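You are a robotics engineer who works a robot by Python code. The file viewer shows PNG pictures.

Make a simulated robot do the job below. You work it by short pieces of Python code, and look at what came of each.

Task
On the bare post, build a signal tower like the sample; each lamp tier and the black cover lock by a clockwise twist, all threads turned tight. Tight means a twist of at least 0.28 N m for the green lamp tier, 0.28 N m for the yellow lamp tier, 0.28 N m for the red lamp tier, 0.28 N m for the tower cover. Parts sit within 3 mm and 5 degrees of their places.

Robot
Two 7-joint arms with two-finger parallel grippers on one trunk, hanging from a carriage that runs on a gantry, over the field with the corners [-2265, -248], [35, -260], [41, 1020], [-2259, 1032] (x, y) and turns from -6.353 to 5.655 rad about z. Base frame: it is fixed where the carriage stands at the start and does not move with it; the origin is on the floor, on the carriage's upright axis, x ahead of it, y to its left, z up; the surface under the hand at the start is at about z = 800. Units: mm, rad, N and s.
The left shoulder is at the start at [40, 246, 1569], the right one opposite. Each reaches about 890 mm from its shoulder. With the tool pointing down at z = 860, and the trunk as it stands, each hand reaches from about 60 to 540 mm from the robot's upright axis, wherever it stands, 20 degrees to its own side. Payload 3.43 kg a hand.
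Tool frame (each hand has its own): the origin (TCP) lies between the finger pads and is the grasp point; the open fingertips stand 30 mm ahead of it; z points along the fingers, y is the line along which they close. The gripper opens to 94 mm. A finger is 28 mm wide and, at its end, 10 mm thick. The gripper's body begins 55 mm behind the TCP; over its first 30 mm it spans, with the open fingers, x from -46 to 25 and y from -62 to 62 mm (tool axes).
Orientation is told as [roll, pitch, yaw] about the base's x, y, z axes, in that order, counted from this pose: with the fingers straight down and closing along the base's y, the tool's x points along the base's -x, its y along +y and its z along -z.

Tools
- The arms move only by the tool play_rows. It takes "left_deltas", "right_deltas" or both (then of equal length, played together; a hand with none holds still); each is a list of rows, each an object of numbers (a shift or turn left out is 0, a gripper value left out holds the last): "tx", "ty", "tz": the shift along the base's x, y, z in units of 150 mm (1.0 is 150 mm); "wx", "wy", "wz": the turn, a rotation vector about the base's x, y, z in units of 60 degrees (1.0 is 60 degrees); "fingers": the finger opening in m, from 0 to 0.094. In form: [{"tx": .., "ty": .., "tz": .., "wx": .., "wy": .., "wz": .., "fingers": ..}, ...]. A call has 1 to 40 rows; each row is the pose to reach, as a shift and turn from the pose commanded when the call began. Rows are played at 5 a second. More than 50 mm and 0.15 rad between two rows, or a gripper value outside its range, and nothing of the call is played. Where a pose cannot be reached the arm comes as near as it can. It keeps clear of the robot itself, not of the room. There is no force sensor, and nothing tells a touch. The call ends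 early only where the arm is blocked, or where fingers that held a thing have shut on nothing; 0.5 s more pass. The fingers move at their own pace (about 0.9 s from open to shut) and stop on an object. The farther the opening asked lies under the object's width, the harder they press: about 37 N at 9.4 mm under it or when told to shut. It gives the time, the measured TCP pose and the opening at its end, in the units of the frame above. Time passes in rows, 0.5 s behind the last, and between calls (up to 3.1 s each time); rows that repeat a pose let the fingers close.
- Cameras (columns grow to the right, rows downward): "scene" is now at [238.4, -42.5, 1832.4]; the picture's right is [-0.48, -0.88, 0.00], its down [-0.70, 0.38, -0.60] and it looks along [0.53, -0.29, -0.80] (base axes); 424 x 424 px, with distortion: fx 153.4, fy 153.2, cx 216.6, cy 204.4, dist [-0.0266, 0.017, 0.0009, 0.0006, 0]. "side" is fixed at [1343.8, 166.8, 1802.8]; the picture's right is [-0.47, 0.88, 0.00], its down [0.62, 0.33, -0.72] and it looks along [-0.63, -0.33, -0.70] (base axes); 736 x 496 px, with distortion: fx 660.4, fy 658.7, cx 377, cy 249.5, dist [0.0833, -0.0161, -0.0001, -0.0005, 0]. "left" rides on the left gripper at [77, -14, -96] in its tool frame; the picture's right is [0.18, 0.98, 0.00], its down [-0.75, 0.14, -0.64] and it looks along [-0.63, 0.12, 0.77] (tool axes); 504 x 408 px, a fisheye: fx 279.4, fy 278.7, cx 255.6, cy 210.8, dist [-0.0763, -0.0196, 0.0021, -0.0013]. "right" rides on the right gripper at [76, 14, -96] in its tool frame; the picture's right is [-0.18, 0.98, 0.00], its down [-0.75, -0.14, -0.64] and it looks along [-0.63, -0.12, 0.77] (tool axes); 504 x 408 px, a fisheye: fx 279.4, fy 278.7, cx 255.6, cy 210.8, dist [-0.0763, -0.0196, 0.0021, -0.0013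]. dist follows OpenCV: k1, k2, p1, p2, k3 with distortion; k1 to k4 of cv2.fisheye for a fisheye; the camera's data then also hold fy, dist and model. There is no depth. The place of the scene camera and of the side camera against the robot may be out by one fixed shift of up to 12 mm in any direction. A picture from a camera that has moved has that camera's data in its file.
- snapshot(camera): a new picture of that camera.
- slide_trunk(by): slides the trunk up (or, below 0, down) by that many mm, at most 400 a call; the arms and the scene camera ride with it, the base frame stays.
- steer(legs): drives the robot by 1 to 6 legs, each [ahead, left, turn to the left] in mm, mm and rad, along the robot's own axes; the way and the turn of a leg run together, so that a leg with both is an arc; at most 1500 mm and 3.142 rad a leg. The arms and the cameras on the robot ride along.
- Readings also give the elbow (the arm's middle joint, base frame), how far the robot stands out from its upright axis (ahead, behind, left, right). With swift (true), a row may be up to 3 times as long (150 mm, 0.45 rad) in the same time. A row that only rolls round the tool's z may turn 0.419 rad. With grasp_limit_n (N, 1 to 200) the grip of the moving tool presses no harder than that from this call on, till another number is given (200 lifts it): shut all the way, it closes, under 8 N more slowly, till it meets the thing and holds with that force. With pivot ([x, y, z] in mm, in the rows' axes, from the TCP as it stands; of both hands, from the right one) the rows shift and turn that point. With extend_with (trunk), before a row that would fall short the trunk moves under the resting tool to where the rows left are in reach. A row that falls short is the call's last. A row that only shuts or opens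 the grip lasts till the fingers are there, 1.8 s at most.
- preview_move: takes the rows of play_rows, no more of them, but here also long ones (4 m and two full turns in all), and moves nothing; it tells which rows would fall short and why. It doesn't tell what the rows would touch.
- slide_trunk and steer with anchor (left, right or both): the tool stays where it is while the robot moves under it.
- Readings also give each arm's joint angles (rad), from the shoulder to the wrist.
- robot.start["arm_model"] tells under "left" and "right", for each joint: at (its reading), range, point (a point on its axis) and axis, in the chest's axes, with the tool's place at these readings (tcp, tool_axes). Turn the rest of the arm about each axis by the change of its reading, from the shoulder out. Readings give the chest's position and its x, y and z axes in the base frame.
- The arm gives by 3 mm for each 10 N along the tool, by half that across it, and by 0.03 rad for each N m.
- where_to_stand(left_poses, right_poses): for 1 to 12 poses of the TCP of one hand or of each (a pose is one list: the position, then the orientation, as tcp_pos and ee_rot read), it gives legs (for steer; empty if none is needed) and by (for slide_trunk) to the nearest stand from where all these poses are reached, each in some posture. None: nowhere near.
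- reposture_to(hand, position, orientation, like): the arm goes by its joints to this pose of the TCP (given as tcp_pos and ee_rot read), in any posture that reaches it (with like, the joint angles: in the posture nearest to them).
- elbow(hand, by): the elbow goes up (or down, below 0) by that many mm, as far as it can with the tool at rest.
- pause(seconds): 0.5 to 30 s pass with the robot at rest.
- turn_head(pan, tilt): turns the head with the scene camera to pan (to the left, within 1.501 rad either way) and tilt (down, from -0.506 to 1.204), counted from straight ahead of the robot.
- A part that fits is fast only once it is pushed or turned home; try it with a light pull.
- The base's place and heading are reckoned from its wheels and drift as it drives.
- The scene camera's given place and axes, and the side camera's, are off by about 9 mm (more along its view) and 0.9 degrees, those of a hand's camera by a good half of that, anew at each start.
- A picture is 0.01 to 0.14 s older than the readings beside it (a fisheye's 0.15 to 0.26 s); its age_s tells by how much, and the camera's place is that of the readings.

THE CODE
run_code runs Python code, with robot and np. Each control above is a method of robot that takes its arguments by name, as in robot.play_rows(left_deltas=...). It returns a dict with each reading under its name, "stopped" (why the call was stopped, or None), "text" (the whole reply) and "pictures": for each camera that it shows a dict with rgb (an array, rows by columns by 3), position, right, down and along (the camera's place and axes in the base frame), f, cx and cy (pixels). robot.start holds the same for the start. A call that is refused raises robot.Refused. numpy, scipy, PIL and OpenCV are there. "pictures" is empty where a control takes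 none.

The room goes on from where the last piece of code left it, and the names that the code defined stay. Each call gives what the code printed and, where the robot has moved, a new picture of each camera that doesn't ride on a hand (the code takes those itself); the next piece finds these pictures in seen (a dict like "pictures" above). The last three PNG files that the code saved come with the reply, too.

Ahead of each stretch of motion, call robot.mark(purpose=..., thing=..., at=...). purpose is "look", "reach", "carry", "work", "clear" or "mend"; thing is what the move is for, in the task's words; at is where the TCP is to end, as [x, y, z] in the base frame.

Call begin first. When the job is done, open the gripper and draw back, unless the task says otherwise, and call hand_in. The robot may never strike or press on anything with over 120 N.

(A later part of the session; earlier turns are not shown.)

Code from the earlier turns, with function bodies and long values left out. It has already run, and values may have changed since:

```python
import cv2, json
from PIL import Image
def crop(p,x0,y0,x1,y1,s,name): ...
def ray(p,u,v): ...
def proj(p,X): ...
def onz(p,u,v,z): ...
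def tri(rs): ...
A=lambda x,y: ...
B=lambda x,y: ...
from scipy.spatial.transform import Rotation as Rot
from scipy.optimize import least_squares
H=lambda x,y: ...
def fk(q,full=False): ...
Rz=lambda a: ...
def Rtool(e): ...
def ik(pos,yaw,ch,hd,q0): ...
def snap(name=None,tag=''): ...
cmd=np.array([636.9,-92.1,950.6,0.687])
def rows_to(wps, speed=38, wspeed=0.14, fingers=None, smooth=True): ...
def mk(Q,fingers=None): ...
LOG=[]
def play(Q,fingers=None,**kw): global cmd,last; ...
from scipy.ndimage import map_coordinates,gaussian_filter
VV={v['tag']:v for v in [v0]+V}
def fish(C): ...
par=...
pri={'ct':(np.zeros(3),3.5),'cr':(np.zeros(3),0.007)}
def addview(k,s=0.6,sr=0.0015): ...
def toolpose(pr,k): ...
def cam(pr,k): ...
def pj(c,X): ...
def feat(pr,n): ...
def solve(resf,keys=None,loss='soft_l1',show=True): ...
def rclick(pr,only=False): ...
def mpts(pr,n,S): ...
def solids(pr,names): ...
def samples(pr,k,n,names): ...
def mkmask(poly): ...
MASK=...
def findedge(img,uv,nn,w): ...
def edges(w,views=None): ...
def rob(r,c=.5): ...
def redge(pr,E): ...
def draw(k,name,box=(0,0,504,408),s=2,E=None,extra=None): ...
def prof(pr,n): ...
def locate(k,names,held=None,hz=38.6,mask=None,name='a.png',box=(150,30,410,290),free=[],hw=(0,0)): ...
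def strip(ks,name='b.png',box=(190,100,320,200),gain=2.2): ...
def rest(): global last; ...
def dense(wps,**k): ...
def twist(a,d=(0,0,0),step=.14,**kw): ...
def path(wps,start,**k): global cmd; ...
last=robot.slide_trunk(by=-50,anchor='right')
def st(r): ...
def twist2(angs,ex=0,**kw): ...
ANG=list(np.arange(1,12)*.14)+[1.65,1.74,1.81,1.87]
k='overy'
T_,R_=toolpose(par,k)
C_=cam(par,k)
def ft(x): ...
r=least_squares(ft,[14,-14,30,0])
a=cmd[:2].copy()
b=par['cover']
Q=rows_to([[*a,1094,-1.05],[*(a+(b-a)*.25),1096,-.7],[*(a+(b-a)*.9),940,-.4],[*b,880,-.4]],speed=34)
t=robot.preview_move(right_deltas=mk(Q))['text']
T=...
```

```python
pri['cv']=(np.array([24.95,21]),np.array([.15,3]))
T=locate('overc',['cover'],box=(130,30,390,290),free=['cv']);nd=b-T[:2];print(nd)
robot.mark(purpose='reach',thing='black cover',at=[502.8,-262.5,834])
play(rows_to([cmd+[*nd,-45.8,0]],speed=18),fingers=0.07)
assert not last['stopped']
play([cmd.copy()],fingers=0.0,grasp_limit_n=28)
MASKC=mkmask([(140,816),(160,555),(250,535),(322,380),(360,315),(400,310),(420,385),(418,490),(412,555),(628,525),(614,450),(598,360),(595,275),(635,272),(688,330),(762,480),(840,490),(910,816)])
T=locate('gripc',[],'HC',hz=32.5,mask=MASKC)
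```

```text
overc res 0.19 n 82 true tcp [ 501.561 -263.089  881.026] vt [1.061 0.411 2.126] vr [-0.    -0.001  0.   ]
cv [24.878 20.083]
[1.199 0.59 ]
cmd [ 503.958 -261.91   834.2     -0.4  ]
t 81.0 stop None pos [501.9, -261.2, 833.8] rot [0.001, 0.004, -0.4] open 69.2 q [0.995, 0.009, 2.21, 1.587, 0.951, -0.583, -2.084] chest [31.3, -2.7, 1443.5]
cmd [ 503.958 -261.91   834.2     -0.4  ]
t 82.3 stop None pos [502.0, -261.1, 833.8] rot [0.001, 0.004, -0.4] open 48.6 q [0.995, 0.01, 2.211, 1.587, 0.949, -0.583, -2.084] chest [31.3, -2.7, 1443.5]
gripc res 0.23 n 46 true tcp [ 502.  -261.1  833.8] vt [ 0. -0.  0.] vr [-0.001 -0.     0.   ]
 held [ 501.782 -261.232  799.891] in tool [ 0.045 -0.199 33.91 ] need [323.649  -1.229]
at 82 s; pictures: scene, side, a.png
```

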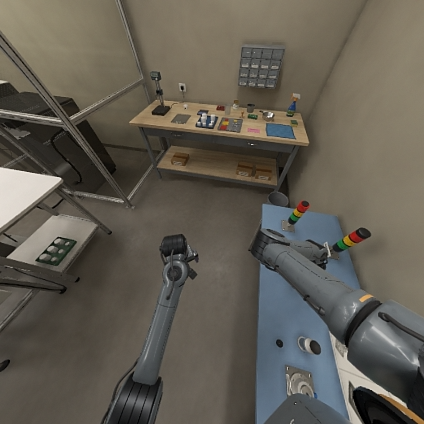

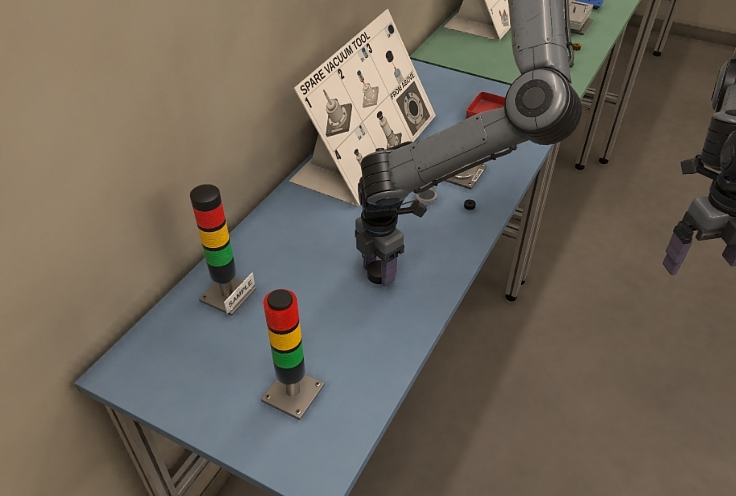

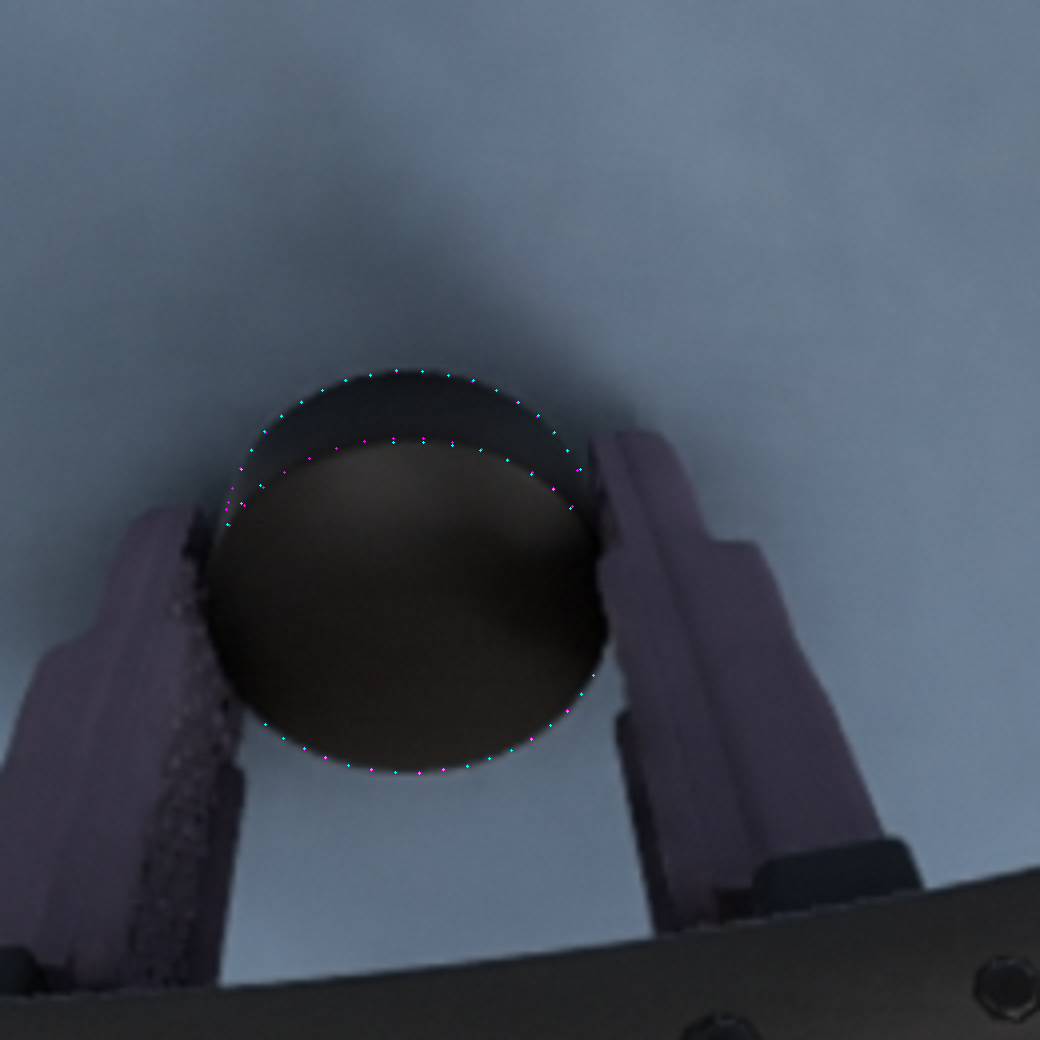

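```python
b=cmd[:2].copy();a=np.array([825.6,-262.0])
Q=rows_to([[*(b+(a-b)*.04),880,-.4],[*(b+(a-b)*.68),1098,-.3],[*(b+(a-b)*.92),1106,-.3],[*a,1091,-.3]],speed=34)
print([(round(np.linalg.norm(q[:2]-a)),round(q[2]-33)) for q in Q])
t=robot.preview_move(right_deltas=mk(np.array(list(Q)+[[*a,1077,-.3-.14*i] for i in range(15)])))['text'];print(t)
if t.startswith('every'):
    robot.mark(purpose='carry',thing='black cover',at=[825.4,-262.5,1091])
    play(Q);rest()
    T=locate('hovc',['post','T0','T1','T2'],'HC',hz=33.5,mask=MASKC);print('cmd-true',cmd[:3]-T)
```

```text
[(319, 809), (311, 831), (295, 859), (275, 883), (252, 907), (230, 931), (208, 954), (185, 978), (163, 1001), (141, 1025), (118, 1047), (91, 1063), (61, 1069), (29, 1068), (7, 1062), (0, 1058)]
every row is in reach
cmd [ 825.6 -262.  1091.    -0.3]
t 86.1 stop None pos [825.3, -264.6, 1088.6] rot [0.001, 0.0, -0.301] open 48.6 q [1.573, 0.613, 2.096, 0.695, 1.215, 0.396, -1.962] chest [32.2, -1.7, 1445.4]
rest [825.2, -264.6, 1088.5] [0.001, 0.0, -0.301] 48.6 fk [ 825.481 -263.31  1089.504] [ 0.001 -0.001 -0.303]
hovc res 0.2 n 204 true tcp [ 825.832 -263.485 1088.841] vt [0.632 1.115 0.341] vr [ 0.    -0.002 -0.   ]
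 held [ 825.306 -263.454 1055.29 ] in tool [ 0.574 -0.19  33.55 ] need [0.124 0.993]
cmd-true [-0.232  1.485  2.159]
at 87 s; pictures: scene, side, a.png
```

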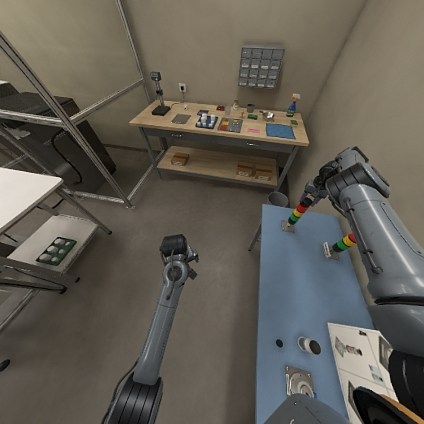

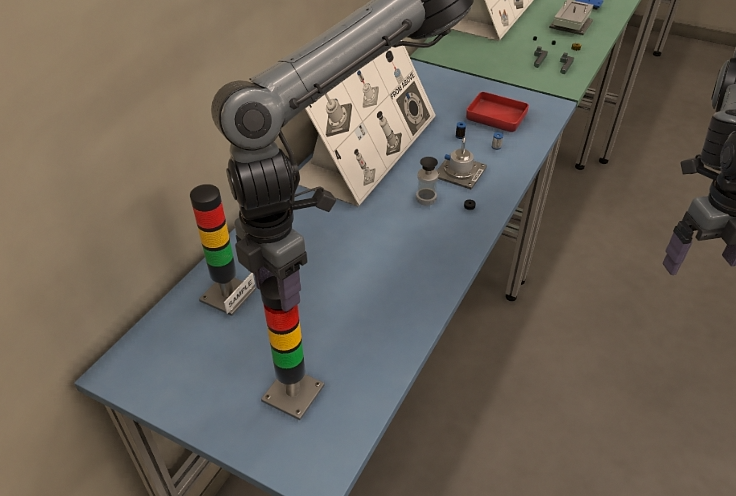

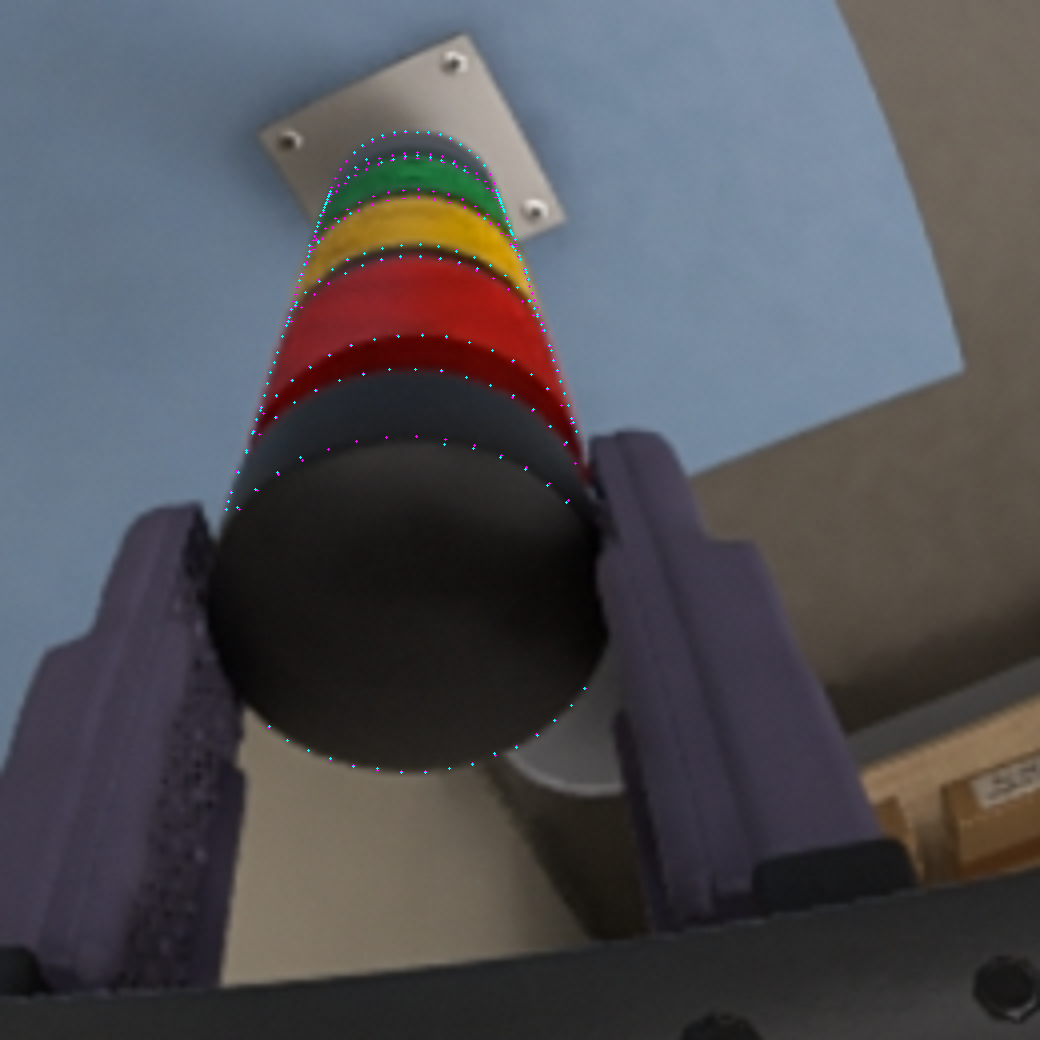

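```python
robot.mark(purpose='carry',thing='black cover',at=[825.9,-262.6,1078])
c=cmd.copy()+[.3,.8,0,0]
play([c+[0,0,-11.8*f,0] for f in(.15,.42,.72,1)]);rest()
T=locate('setc',['post','T0','T1','T2'],'HC',hz=33.5,mask=MASKC,hw=(.5,-.2));print('cmd-true',cmd[:3]-T)
```

```text
cmd [ 825.9 -261.2 1079.2   -0.3]
t 87.8 stop None pos [824.3, -261.2, 1080.0] rot [0.0, 0.002, -0.301] open 48.6 q [1.548, 0.62, 2.117, 0.672, 1.206, 0.398, -1.953] chest [32.3, -1.8, 1445.5]
rest [824.3, -261.2, 1080.0] [0.0, 0.002, -0.301] 48.6 fk [ 824.798 -262.663 1079.568] [ 0.001  0.002 -0.305]
setc res 0.22 n 205 true tcp [ 825.648 -262.372 1079.463] vt [ 1.348 -1.172 -0.537] vr [ 0.    -0.004 -0.   ]
 held [ 824.948 -262.211 1045.989] in tool [ 0.776 -0.105 33.473] need [ 0.483 -0.249]
cmd-true [ 0.252  1.172 -0.263]
at 88 s; pictures: scene, side, a.png
```

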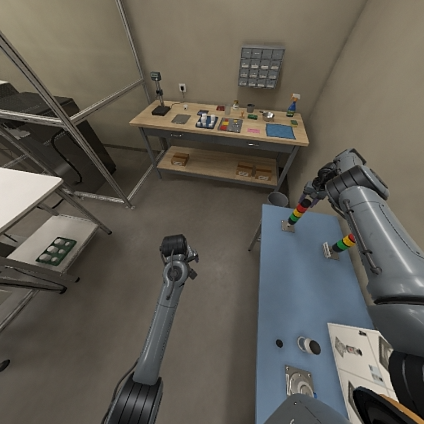

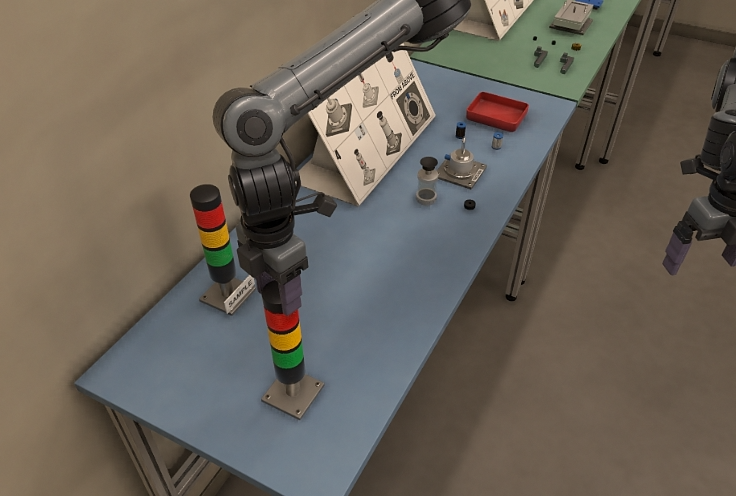

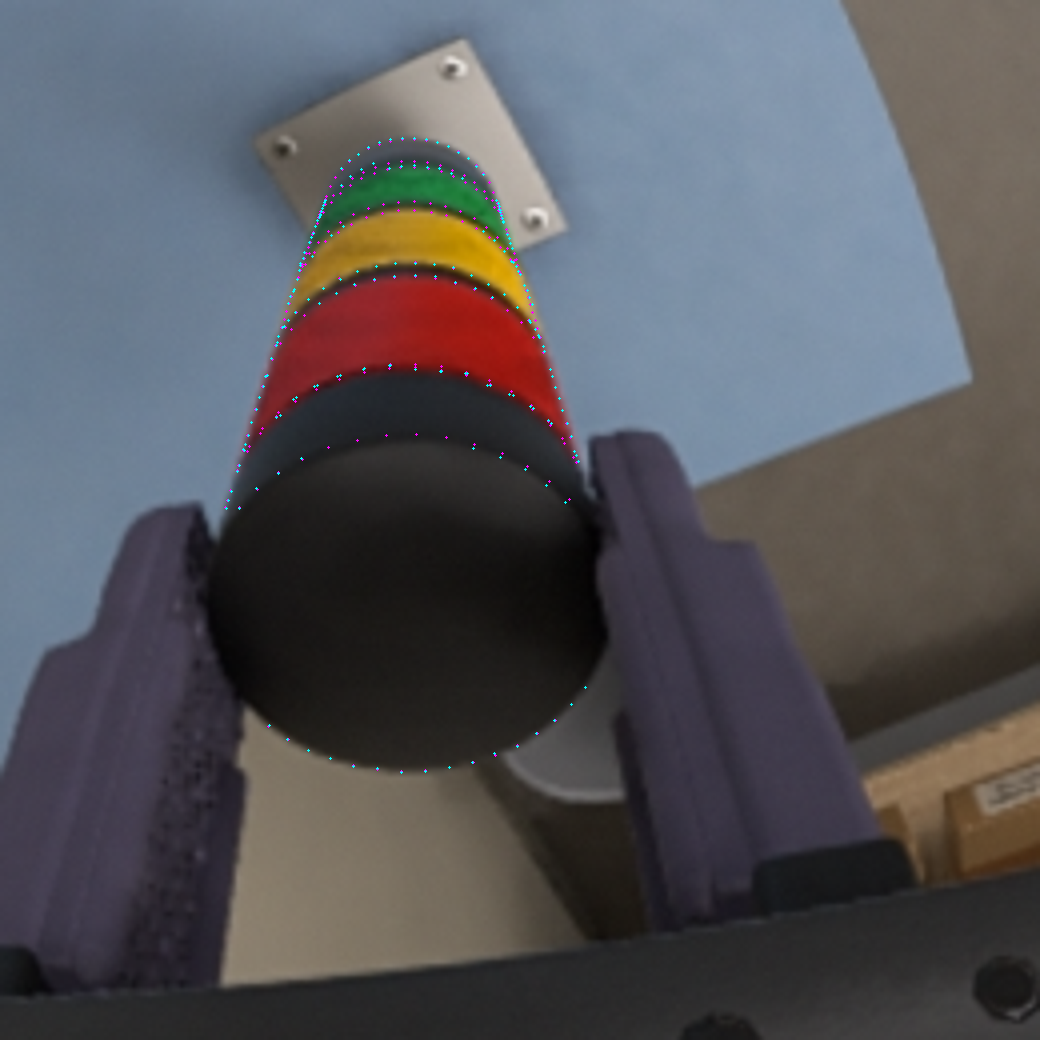

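```python
robot.mark(purpose='work',thing='black cover',at=[825.4,-262.8,1077])
c=cmd.copy();u=lambda y:np.array([np.cos(y),np.sin(y)])
play([np.r_[c[:2]+.6*(u(c[3]-x)-u(c[3])),c[2]-min(1.4,6*x),c[3]-x] for x in ANG]);rest()
print('LAG',last['right_ee_rot'][2]-cmd[3])
T=locate('tc',['post','T0','T1','T2'],'HC',hz=33.5,mask=MASKC,hw=(.5,-.2));print('cmd-true',cmd[:3]-T)
s=robot.snapshot(camera='side');crop(s['pictures']['side'],235,260,335,400,7,'b.png')
```

```text
cmd [ 824.988 -261.518 1077.8     -2.17 ]
t 91.7 stop None pos [825.1, -261.5, 1076.7] rot [0.003, 0.006, -2.152] open 49.2 q [1.714, 0.634, 2.356, 0.876, 0.901, 0.606, -0.412] chest [32.6, -1.3, 1443.4]
rest [825.1, -261.5, 1076.7] [0.003, 0.006, -2.152] 49.2 fk [ 824.811 -261.153 1078.614] [ 0.002  0.004 -2.152]
LAG 0.017999999999999794
tc res 0.2 n 194 true tcp [ 825.829 -261.779 1076.688] vt [ 0.729 -0.279 -0.012] vr [-0.002  0.002  0.   ]
 held [ 824.175 -263.313 1041.643] in tool [-2.31  -0.639 35.036] need [1.256 0.853]
cmd-true [-0.841  0.261  1.112]
at 92 s; pictures: scene, side, a.png, b.png
```

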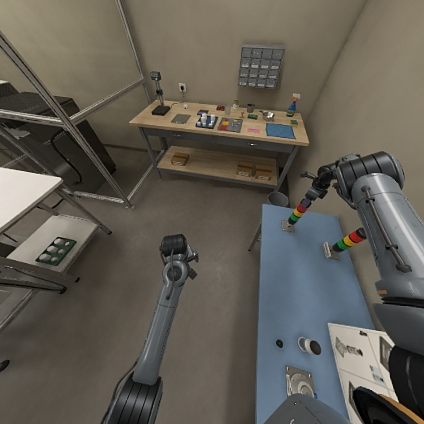

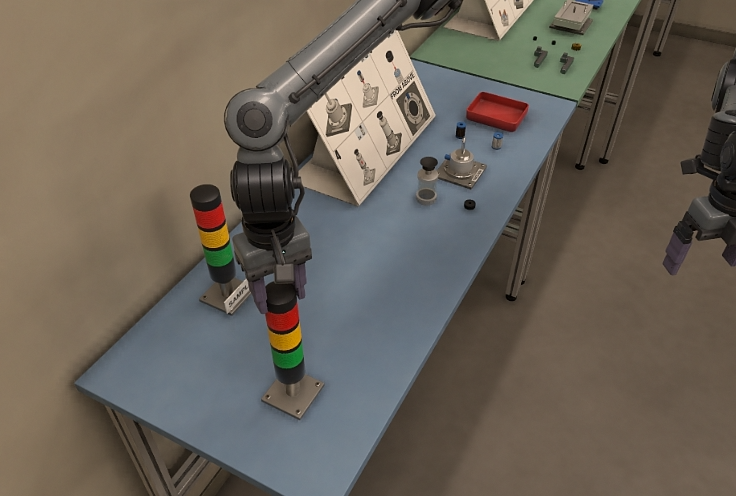

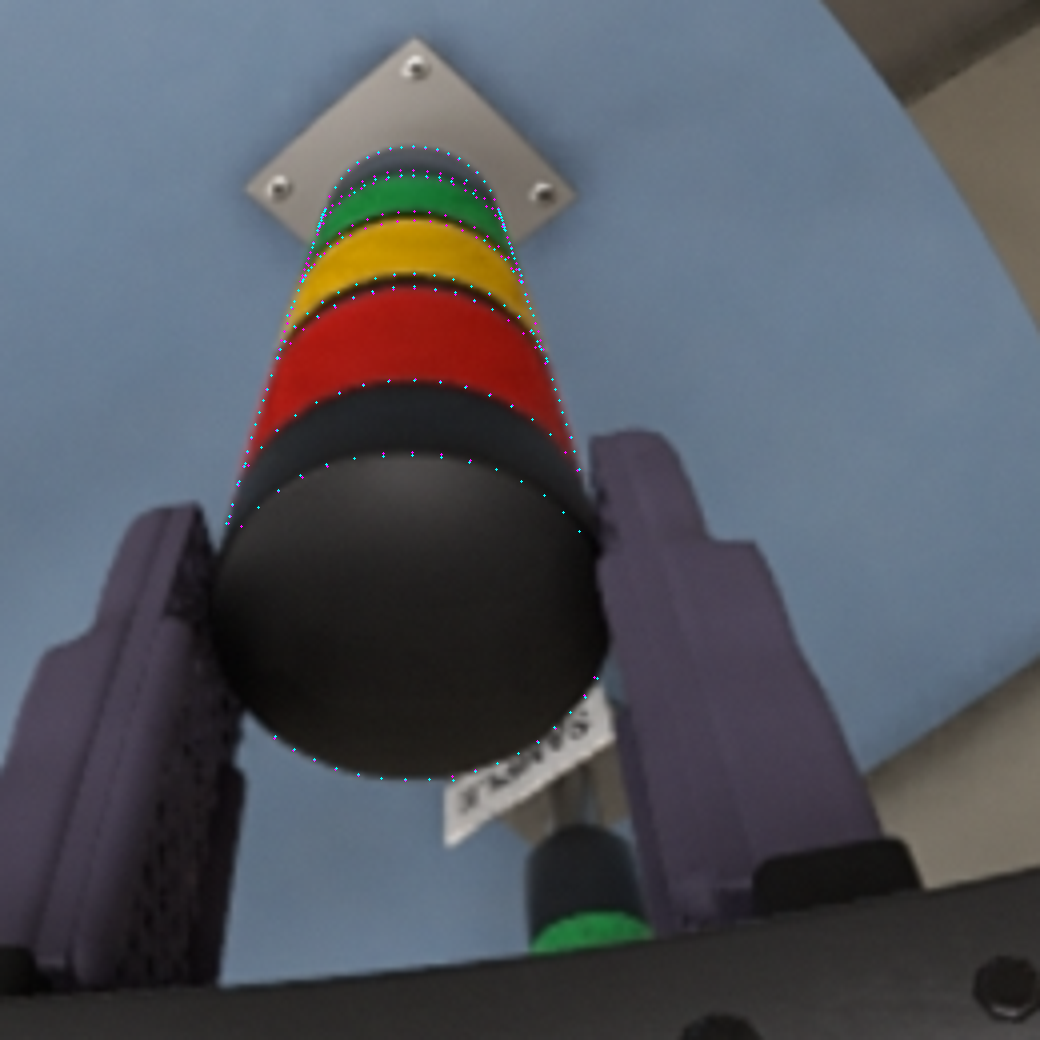

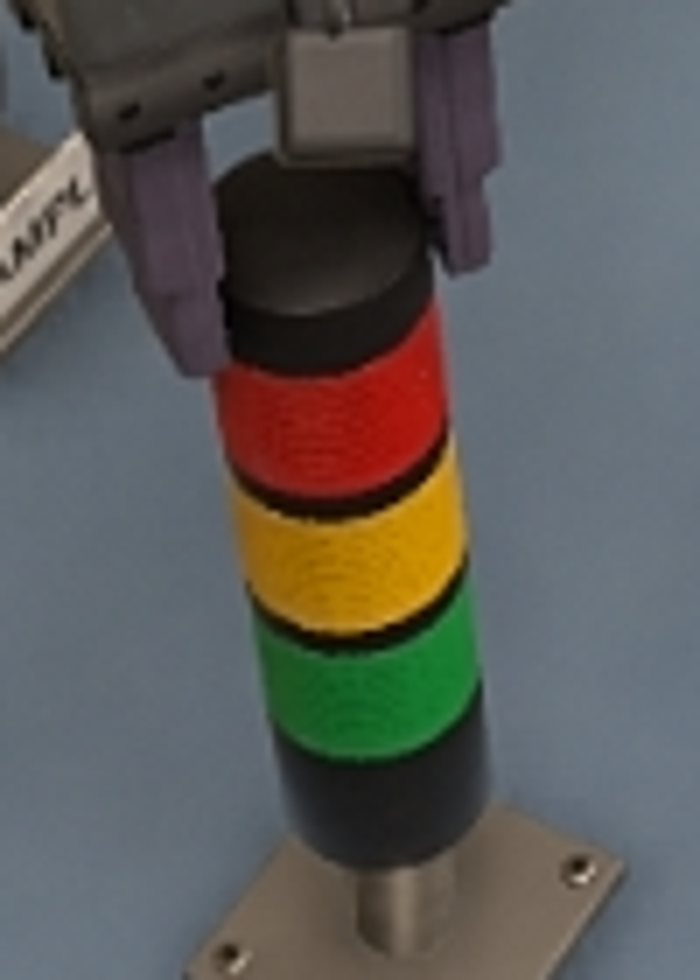

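```python
robot.mark(purpose='work',thing='black cover',at=[825.4,-262.3,1078])
twist(0.12,(0,0,1.5),step=.06)
play([cmd+[0,0,2,0.003],cmd+[0,0,3.5,0.006]]);rest()
T=locate('tc2',['post','T0','T1','T2'],'HC',hz=34.5,mask=MASKC,hw=(-1,-.4));print('cmd-true',cmd[:3]-T)
print(robot.preview_move(right_deltas=mk(rows_to([[820,-260,1125,cmd[3]],[740,-200,1160,cmd[3]]],speed=30)))['text'])
```

```text
cmd [ 824.988 -261.518 1079.3     -2.29 ]
t 93.2 stop None pos [824.4, -262.5, 1077.8] rot [0.001, -0.001, -2.278] open 48.9 q [1.698, 0.635, 2.346, 0.853, 0.923, 0.606, -0.262] chest [32.6, -1.6, 1443.3]
LAG 0.012
cmd [ 824.988 -261.518 1082.8     -2.284]
t 94.0 stop None pos [824.2, -262.3, 1078.0] rot [-0.004, 0.002, -2.289] open 49.0 q [1.7, 0.639, 2.349, 0.852, 0.923, 0.607, -0.253] chest [32.1, -1.5, 1443.2]
rest [824.2, -262.2, 1078.0] [-0.004, 0.002, -2.289] 49.0 fk [ 825.537 -262.568 1078.852] [-0.002  0.004 -2.287]
tc2 res 0.19 n 206 true tcp [ 825.635 -262.416 1077.327] vt [ 1.435 -0.216 -0.673] vr [-0.002 -0.     0.   ]
 held [ 825.283 -262.566 1043.282] in tool [-0.361 -0.078 34.045] need [0.147 0.105]
cmd-true [-0.647  0.898  5.473]
every row is in reach
at 95 s; pictures: scene, side, a.png
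```

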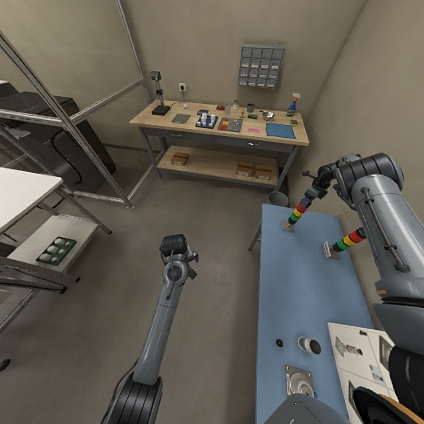

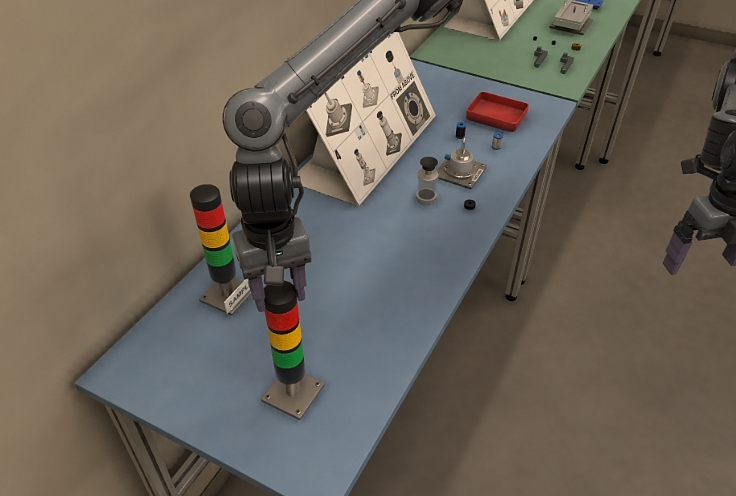

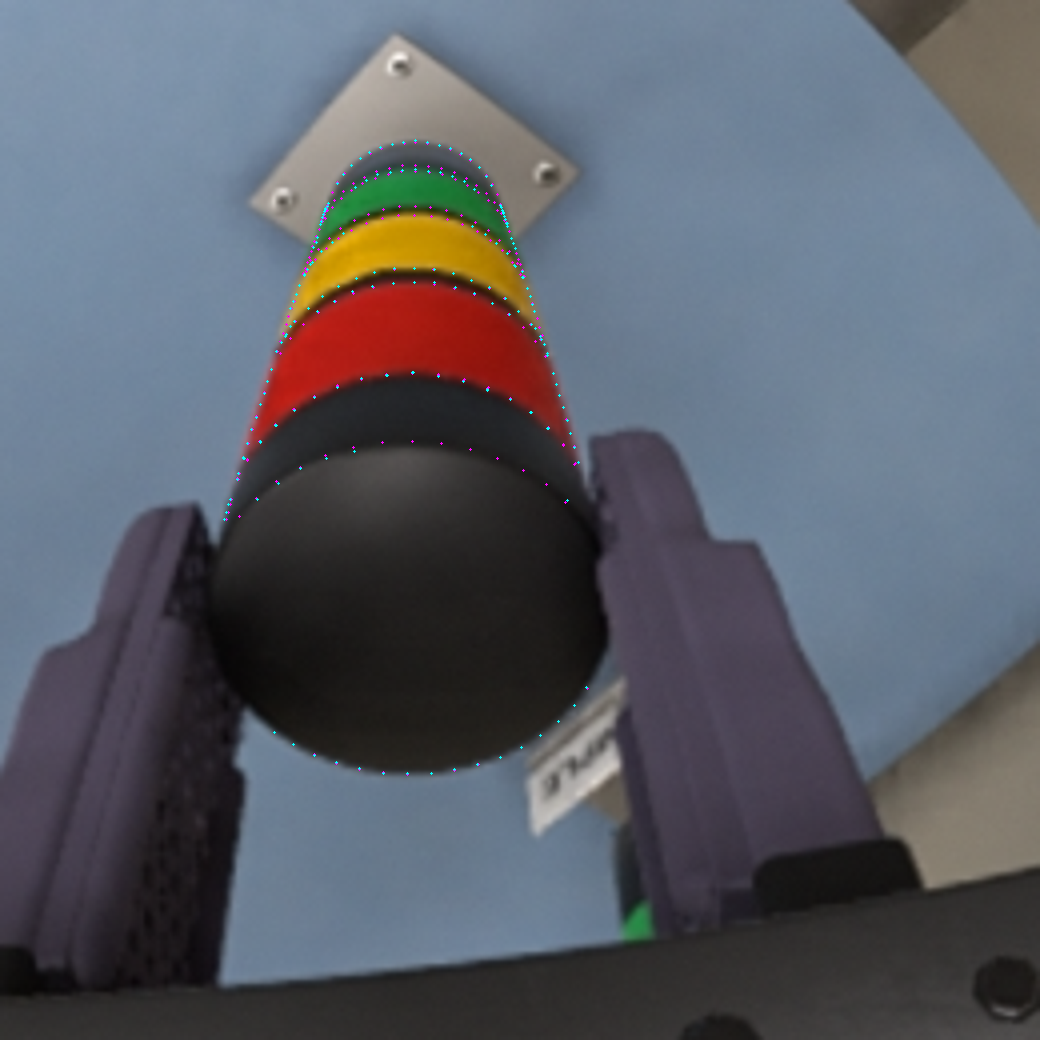

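```python
robot.mark(purpose='work',thing='black cover',at=[825.4,-262.3,1078])
c=cmd.copy()
play([c+[0,0,-3,-.005],c+[0,0,-4,-.02],c+[0,0,-4,-.07],c+[0,0,-4,-.12],c+[0,0,-4,-.17]],fingers=0.0,grasp_limit_n=36)
print('LAG',last['right_ee_rot'][2]-cmd[3]);rest();print('LAG',last['right_ee_rot'][2]-cmd[3])
```

```text
cmd [ 824.988 -261.518 1078.8     -2.454]
t 96.1 stop None pos [824.1, -262.4, 1078.0] rot [-0.001, 0.007, -2.451] open 48.2 q [1.702, 0.632, 2.339, 0.866, 0.927, 0.59, -0.089] chest [32.3, -1.6, 1444.1]
LAG 0.0030000000000001137
rest [824.1, -262.4, 1078.0] [0.001, 0.007, -2.451] 48.2 fk [ 824.209 -261.698 1078.487] [-0.002  0.008 -2.453]
LAG 0.0030000000000001137
at 97 s; pictures: scene, side
```

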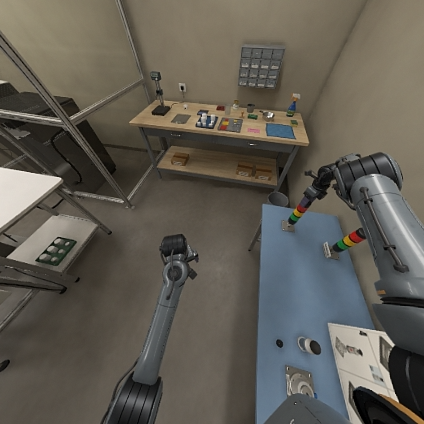

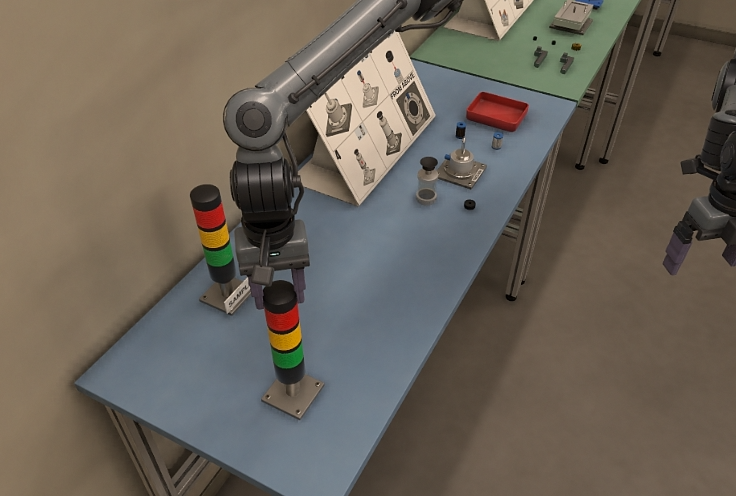

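```python
print(LOG[-1][1]['text'])
def avg(camera,n=16): return np.mean([robot.snapshot(camera=camera)['pictures'][camera]['rgb'].astype(float) for i in range(n)],0)
AV1=avg('right');SV1=avg('side',8)
def enh(im,box=(190,60,315,235),s=4,g=14):
    L=np.log(im.astype(float).sum(2)+30);h=gaussian_filter(L,.6)-gaussian_filter(L,3)
    o=np.clip(128+h*g*128,0,255).astype(np.uint8)
    return np.array(Image.fromarray(o).crop(box).resize(((box[2]-box[0])*s,(box[3]-box[1])*s),Image.BICUBIC))
Image.fromarray(np.hstack([enh(VV['tc']['rgb']),enh(VV['tc2']['rgb']),enh(AV1)])).save('a.png')
Image.fromarray((255*(AV1/255)**.55).astype(np.uint8)).crop((170,30,340,250)).resize((850,1100),Image.BICUBIC).save('b.png')
```

```text
time_s: 96.1
left_tcp_pos: [400.2, 278.2, 1031.5]
left_ee_rot: [0.0, 0.001, 0.688]
left_opening: 93.9
left_joint angles: [0.356, -0.124, -0.677, 1.529, 0.401, -1.908, 0.295]
left_elbow: [54.9, 254.4, 1139.7]
right_tcp_pos: [824.1, -262.4, 1078.0]
right_ee_rot: [-0.001, 0.007, -2.451]
right_opening: 48.2
right_joint angles: [1.702, 0.632, 2.339, 0.866, 0.927, 0.59, -0.089]
right_elbow: [560.3, -173.2, 1455.1]
right joints allow a turn about the tool's z of: [3.316, -3.665]
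trunk travel left (down, up): [-597.0, 184.0]
robot x, y, heading: [31.6, 1.3, 0.691]
stands out: [551.0, 94.0, 310.0, 752.0]
chest position: [32.3, -1.6, 1444.1]
chest axes: [[0.7732, 0.6342, 0.0002], [-0.6342, 0.7732, -0.0002], [-0.0002, 0.0, 1.0]]
head pan, tilt: [-0.497, 0.923]
at 97 s; pictures: a.png, b.png
```

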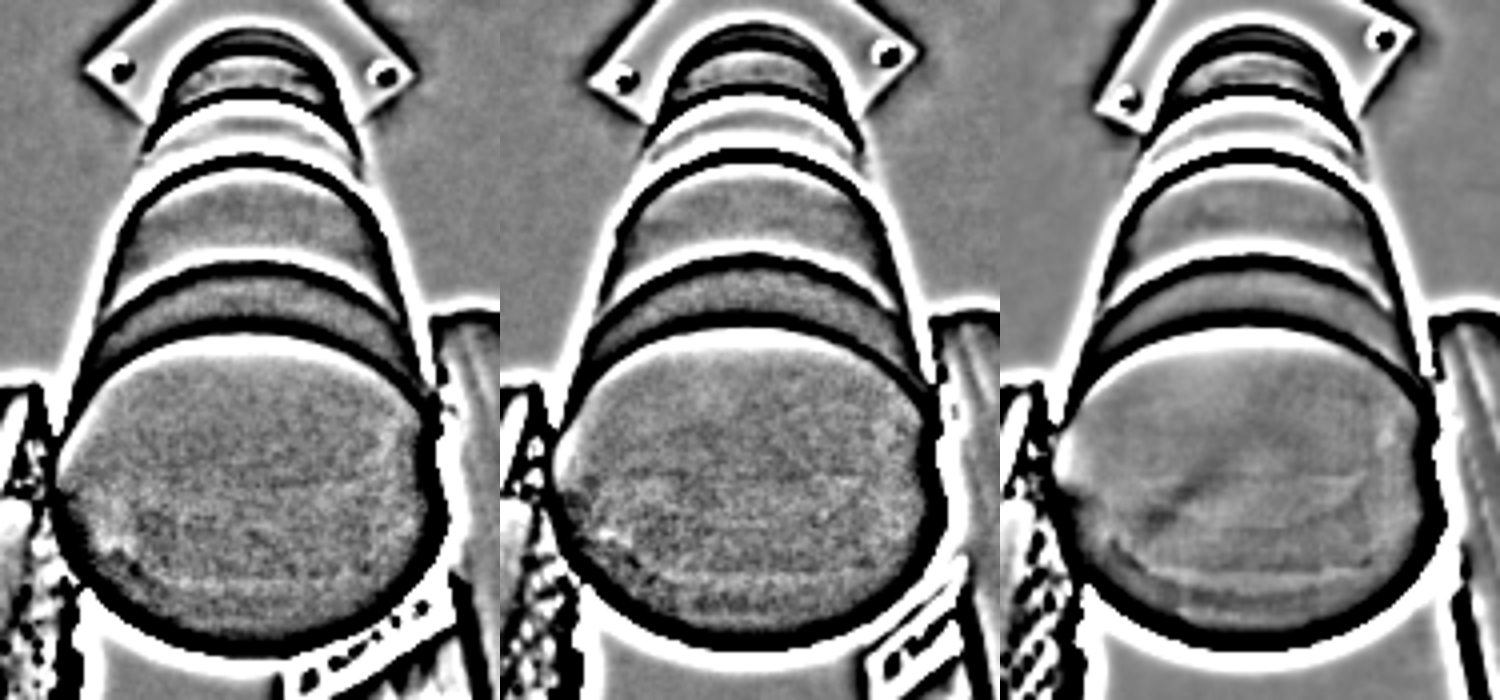

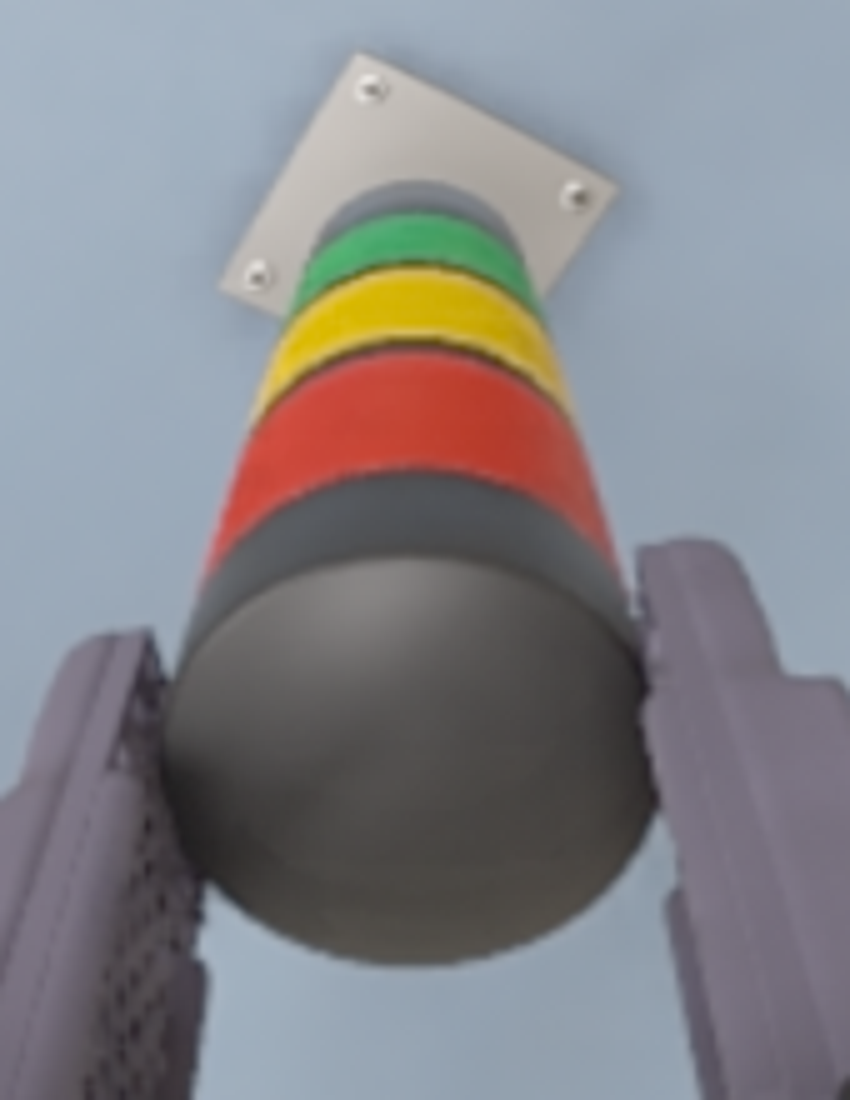

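```python
robot.mark(purpose='work',thing='black cover',at=[825.4,-262.3,1078])
for i in range(3):
    lag=twist(0.07,step=.035)
    if lag>0.02: break
rest();print('LAG',last['right_ee_rot'][2]-cmd[3])
T=locate('tc3',['post','T0','T1','T2'],'HC',hz=34.2,mask=MASKC,hw=(-.3,-.1));print('cmd-true',cmd[:3]-T)
```

```text
cmd [ 824.988 -261.518 1078.8     -2.524]
t 97.3 stop None pos [824.1, -261.4, 1079.4] rot [0.001, 0.001, -2.514] open 48.1 q [1.71, 0.632, 2.349, 0.874, 0.908, 0.604, -0.044] chest [32.0, -1.9, 1444.1]
LAG 0.01
cmd [ 824.988 -261.518 1078.8     -2.594]
t 98.0 stop None pos [824.2, -261.9, 1077.0] rot [0.001, -0.003, -2.583] open 48.2 q [1.716, 0.635, 2.368, 0.873, 0.885, 0.623, 0.01] chest [32.1, -1.8, 1444.0]
LAG 0.011
cmd [ 824.988 -261.518 1078.8     -2.664]
t 98.7 stop None pos [825.5, -261.2, 1077.2] rot [0.0, 0.002, -2.65] open 48.5 q [1.714, 0.639, 2.365, 0.867, 0.894, 0.618, 0.084] chest [32.2, -1.7, 1443.8]
LAG 0.014
rest [825.4, -261.3, 1077.2] [0.0, 0.005, -2.651] 48.6 fk [ 825.614 -260.423 1079.091] [-0.002  0.003 -2.651]
LAG 0.0129999999999999
tc3 res 0.23 n 188 true tcp [ 826.626 -261.843 1077.311] vt [ 1.226 -0.543  0.111] vr [-0.002  0.002  0.   ]
 held [ 824.56  -262.688 1042.327] in tool [-2.285 -0.251 34.98 ] need [0.871 0.227]
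cmd-true [-1.637  0.325  1.489]
at 99 s; pictures: scene, side, a.png
```

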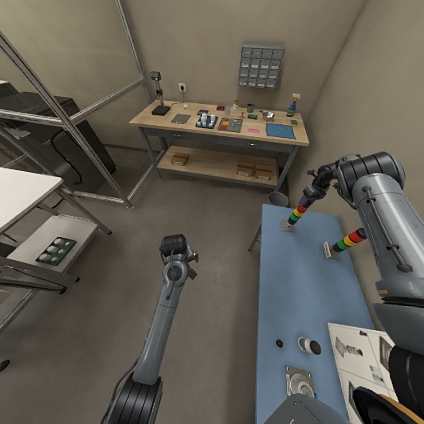

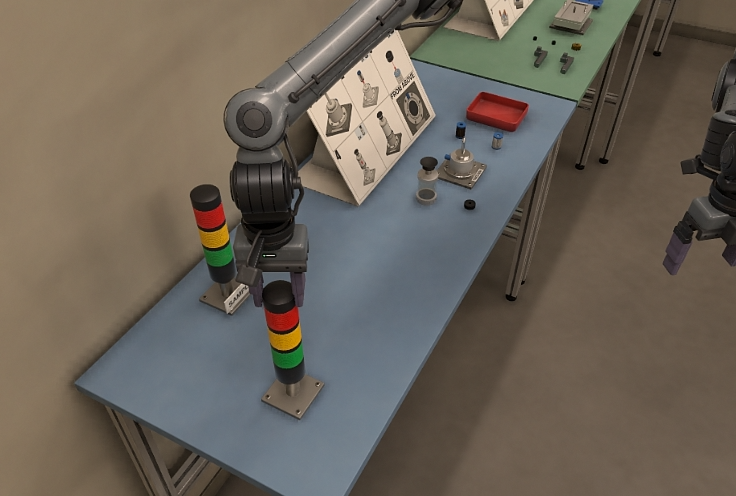

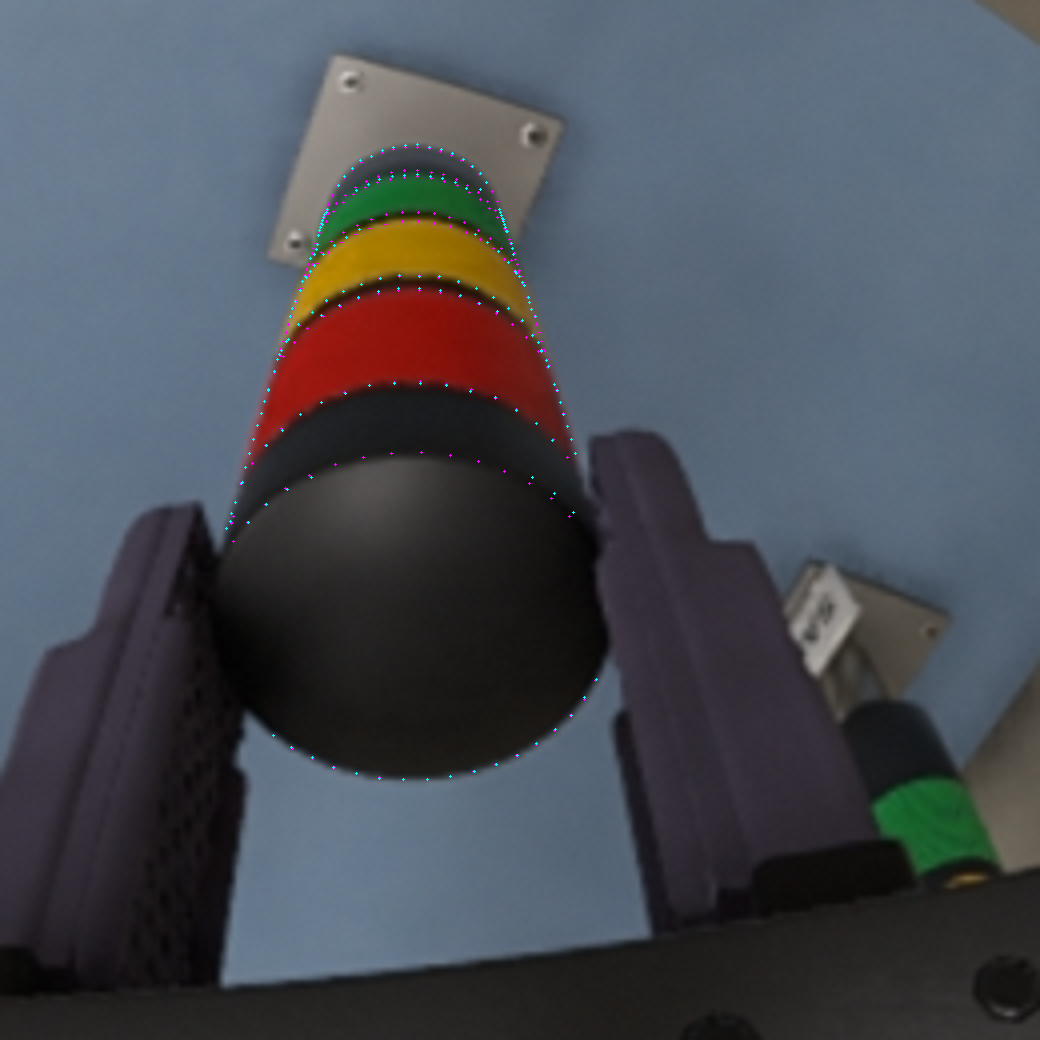

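```python
robot.mark(purpose='work',thing='black cover',at=[825.4,-262.3,1078])
lag=twist(0.39,step=.13)
if lag<0.022: lag=twist(0.15-1e-3,step=.15)
rest();print('LAG',(last['right_ee_rot'][2]-cmd[3]+np.pi)%(2*np.pi)-np.pi)
T=locate('tc4',['post','T0','T1','T2'],'HC',hz=34.2,mask=MASKC,hw=(-.8,-.1));print('cmd-true',cmd[:3]-T)
```

```text
cmd [ 824.988 -261.518 1078.8     -3.054]
t 100.2 stop None pos [825.4, -261.7, 1077.3] rot [0.001, 0.003, -3.042] open 48.1 q [1.716, 0.635, 2.363, 0.874, 0.887, 0.616, 0.475] chest [32.3, -1.7, 1443.9]
LAG 0.012
cmd [ 824.988 -261.518 1078.8     -3.203]
t 100.8 stop None pos [824.3, -262.3, 1078.7] rot [0.004, 0.004, 3.091] open 48.6 q [1.696, 0.627, 2.334, 0.859, 0.93, 0.593, 0.661] chest [32.0, -1.8, 1444.6]
LAG 0.0108
rest [824.4, -262.3, 1078.7] [0.004, 0.002, 3.091] 48.7 fk [ 825.996 -260.609 1078.997] [0.003 0.003 3.091]
LAG 0.010814692820414251
tc4 res 0.23 n 200 true tcp [ 825.856 -262.394 1077.892] vt [ 1.456 -0.094 -0.808] vr [-0.     0.001 -0.   ]
 held [ 825.471 -262.429 1043.583] in tool [-0.402 -0.099 34.308] need [-0.04  -0.032]
cmd-true [-0.867  0.876  0.908]
at 101 s; pictures: scene, side, a.png
```

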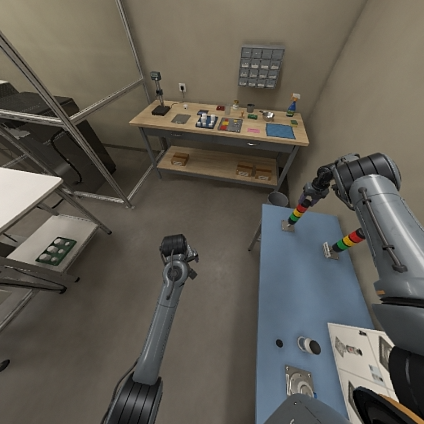

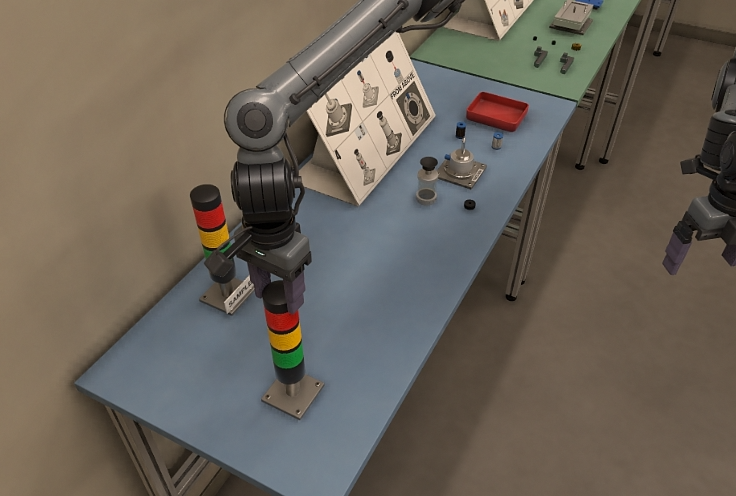

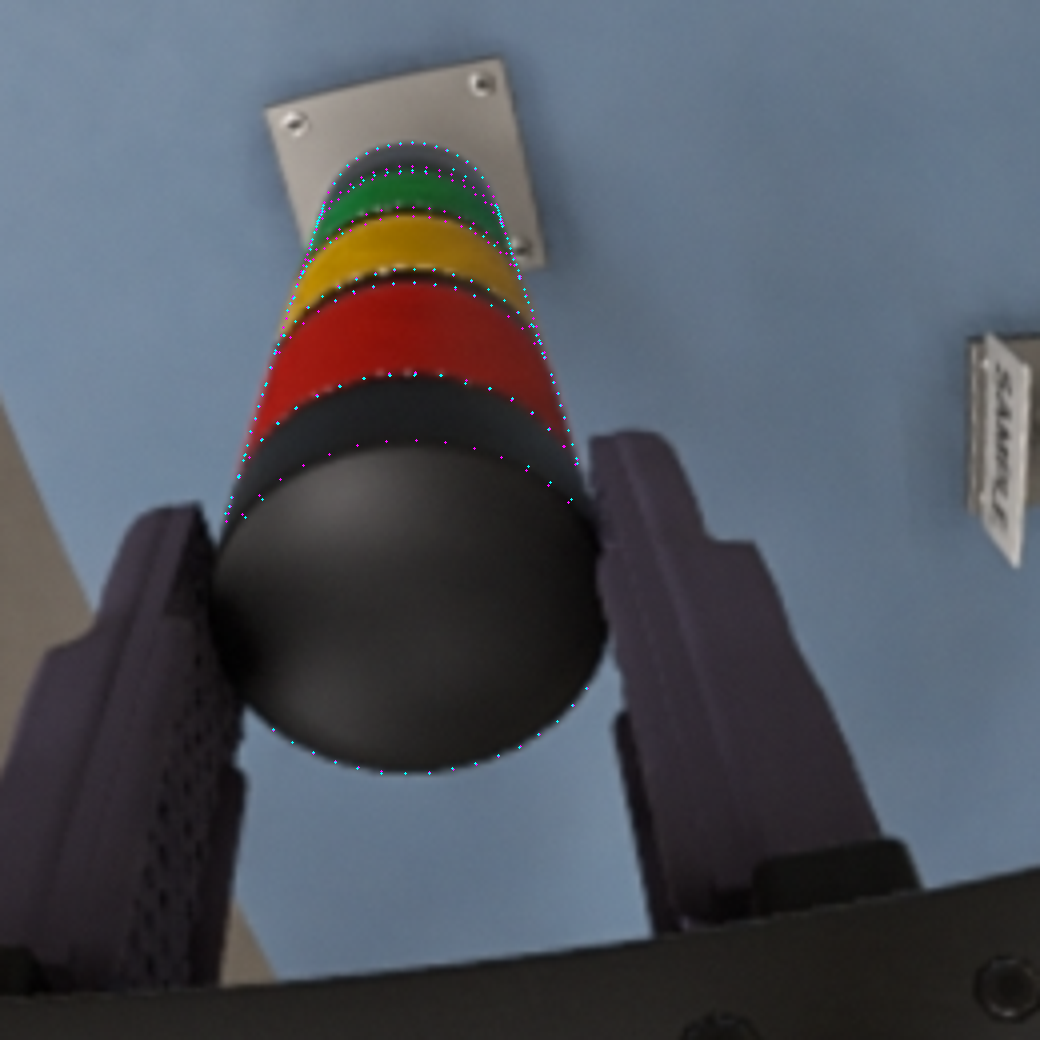

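```python
AV2=avg('right',6)
robot.mark(purpose='clear',thing='black cover',at=[825.4,-262.3,1078])
play([cmd.copy()],fingers=0.07);rest();print('LAG',(last['right_ee_rot'][2]-cmd[3]+np.pi)%(2*np.pi)-np.pi)
AV3=avg('right',6)
g2,g3=[cv2.cvtColor(x.astype(np.uint8),cv2.COLOR_RGB2GRAY) for x in(AV2,AV3)]
m=cv2.erode(MASKC&MASK,np.ones((25,25),np.uint8));m[60:,170:340]=0
p2=cv2.goodFeaturesToTrack(g2,40,.02,6,mask=m);p3,ok,_=cv2.calcOpticalFlowPyrLK(g2,g3,p2,None,winSize=(13,13),maxLevel=1)
C=cam(par,'tc4');pc=dict(VV['tc4']);pc.update(position=C[0],right=C[1][:,0],down=C[1][:,1],along=C[1][:,2])
X=np.array([onz(pc,*q[0],803) for q in p2]);keep=(X[:,0]<975)&(X[:,0]>400)&(X[:,1]<-140)&(X[:,1]>-600);T4=toolpose(par,'tc4')[0]
def fr(x):
    R=Rot.from_rotvec(x[3:]).as_matrix();return np.r_[(pj((T4+x[:3]+R@(C[0]-T4),R@C[1]),X[keep])-p3[keep,0]).ravel()/.1,x[:3]/1.5,x[3:5]/.004]
r=least_squares(fr,np.zeros(6),loss='soft_l1');print(keep.sum(),r.x[:3],r.x[3:]*1000,'mrad')
Image.fromarray(AV3.astype(np.uint8)).resize((1008,816)).save('a.png')
```

```text
cmd [ 824.988 -261.518 1078.8     -3.203]
t 102.0 stop None pos [825.5, -262.0, 1078.6] rot [0.002, 0.002, 3.081] open 69.5 q [1.696, 0.627, 2.335, 0.859, 0.925, 0.595, 0.667] chest [33.2, -1.1, 1444.8]
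rest [825.5, -262.1, 1078.7] [0.002, 0.004, 3.081] 69.5 fk [ 825.891 -261.247 1078.887] [0.005 0.003 3.082]
LAG 0.000814692820412688
13 [ 0.752  0.767 -0.165] [-0.305  2.373 -8.458] mrad
at 103 s; pictures: scene, side, a.png
```

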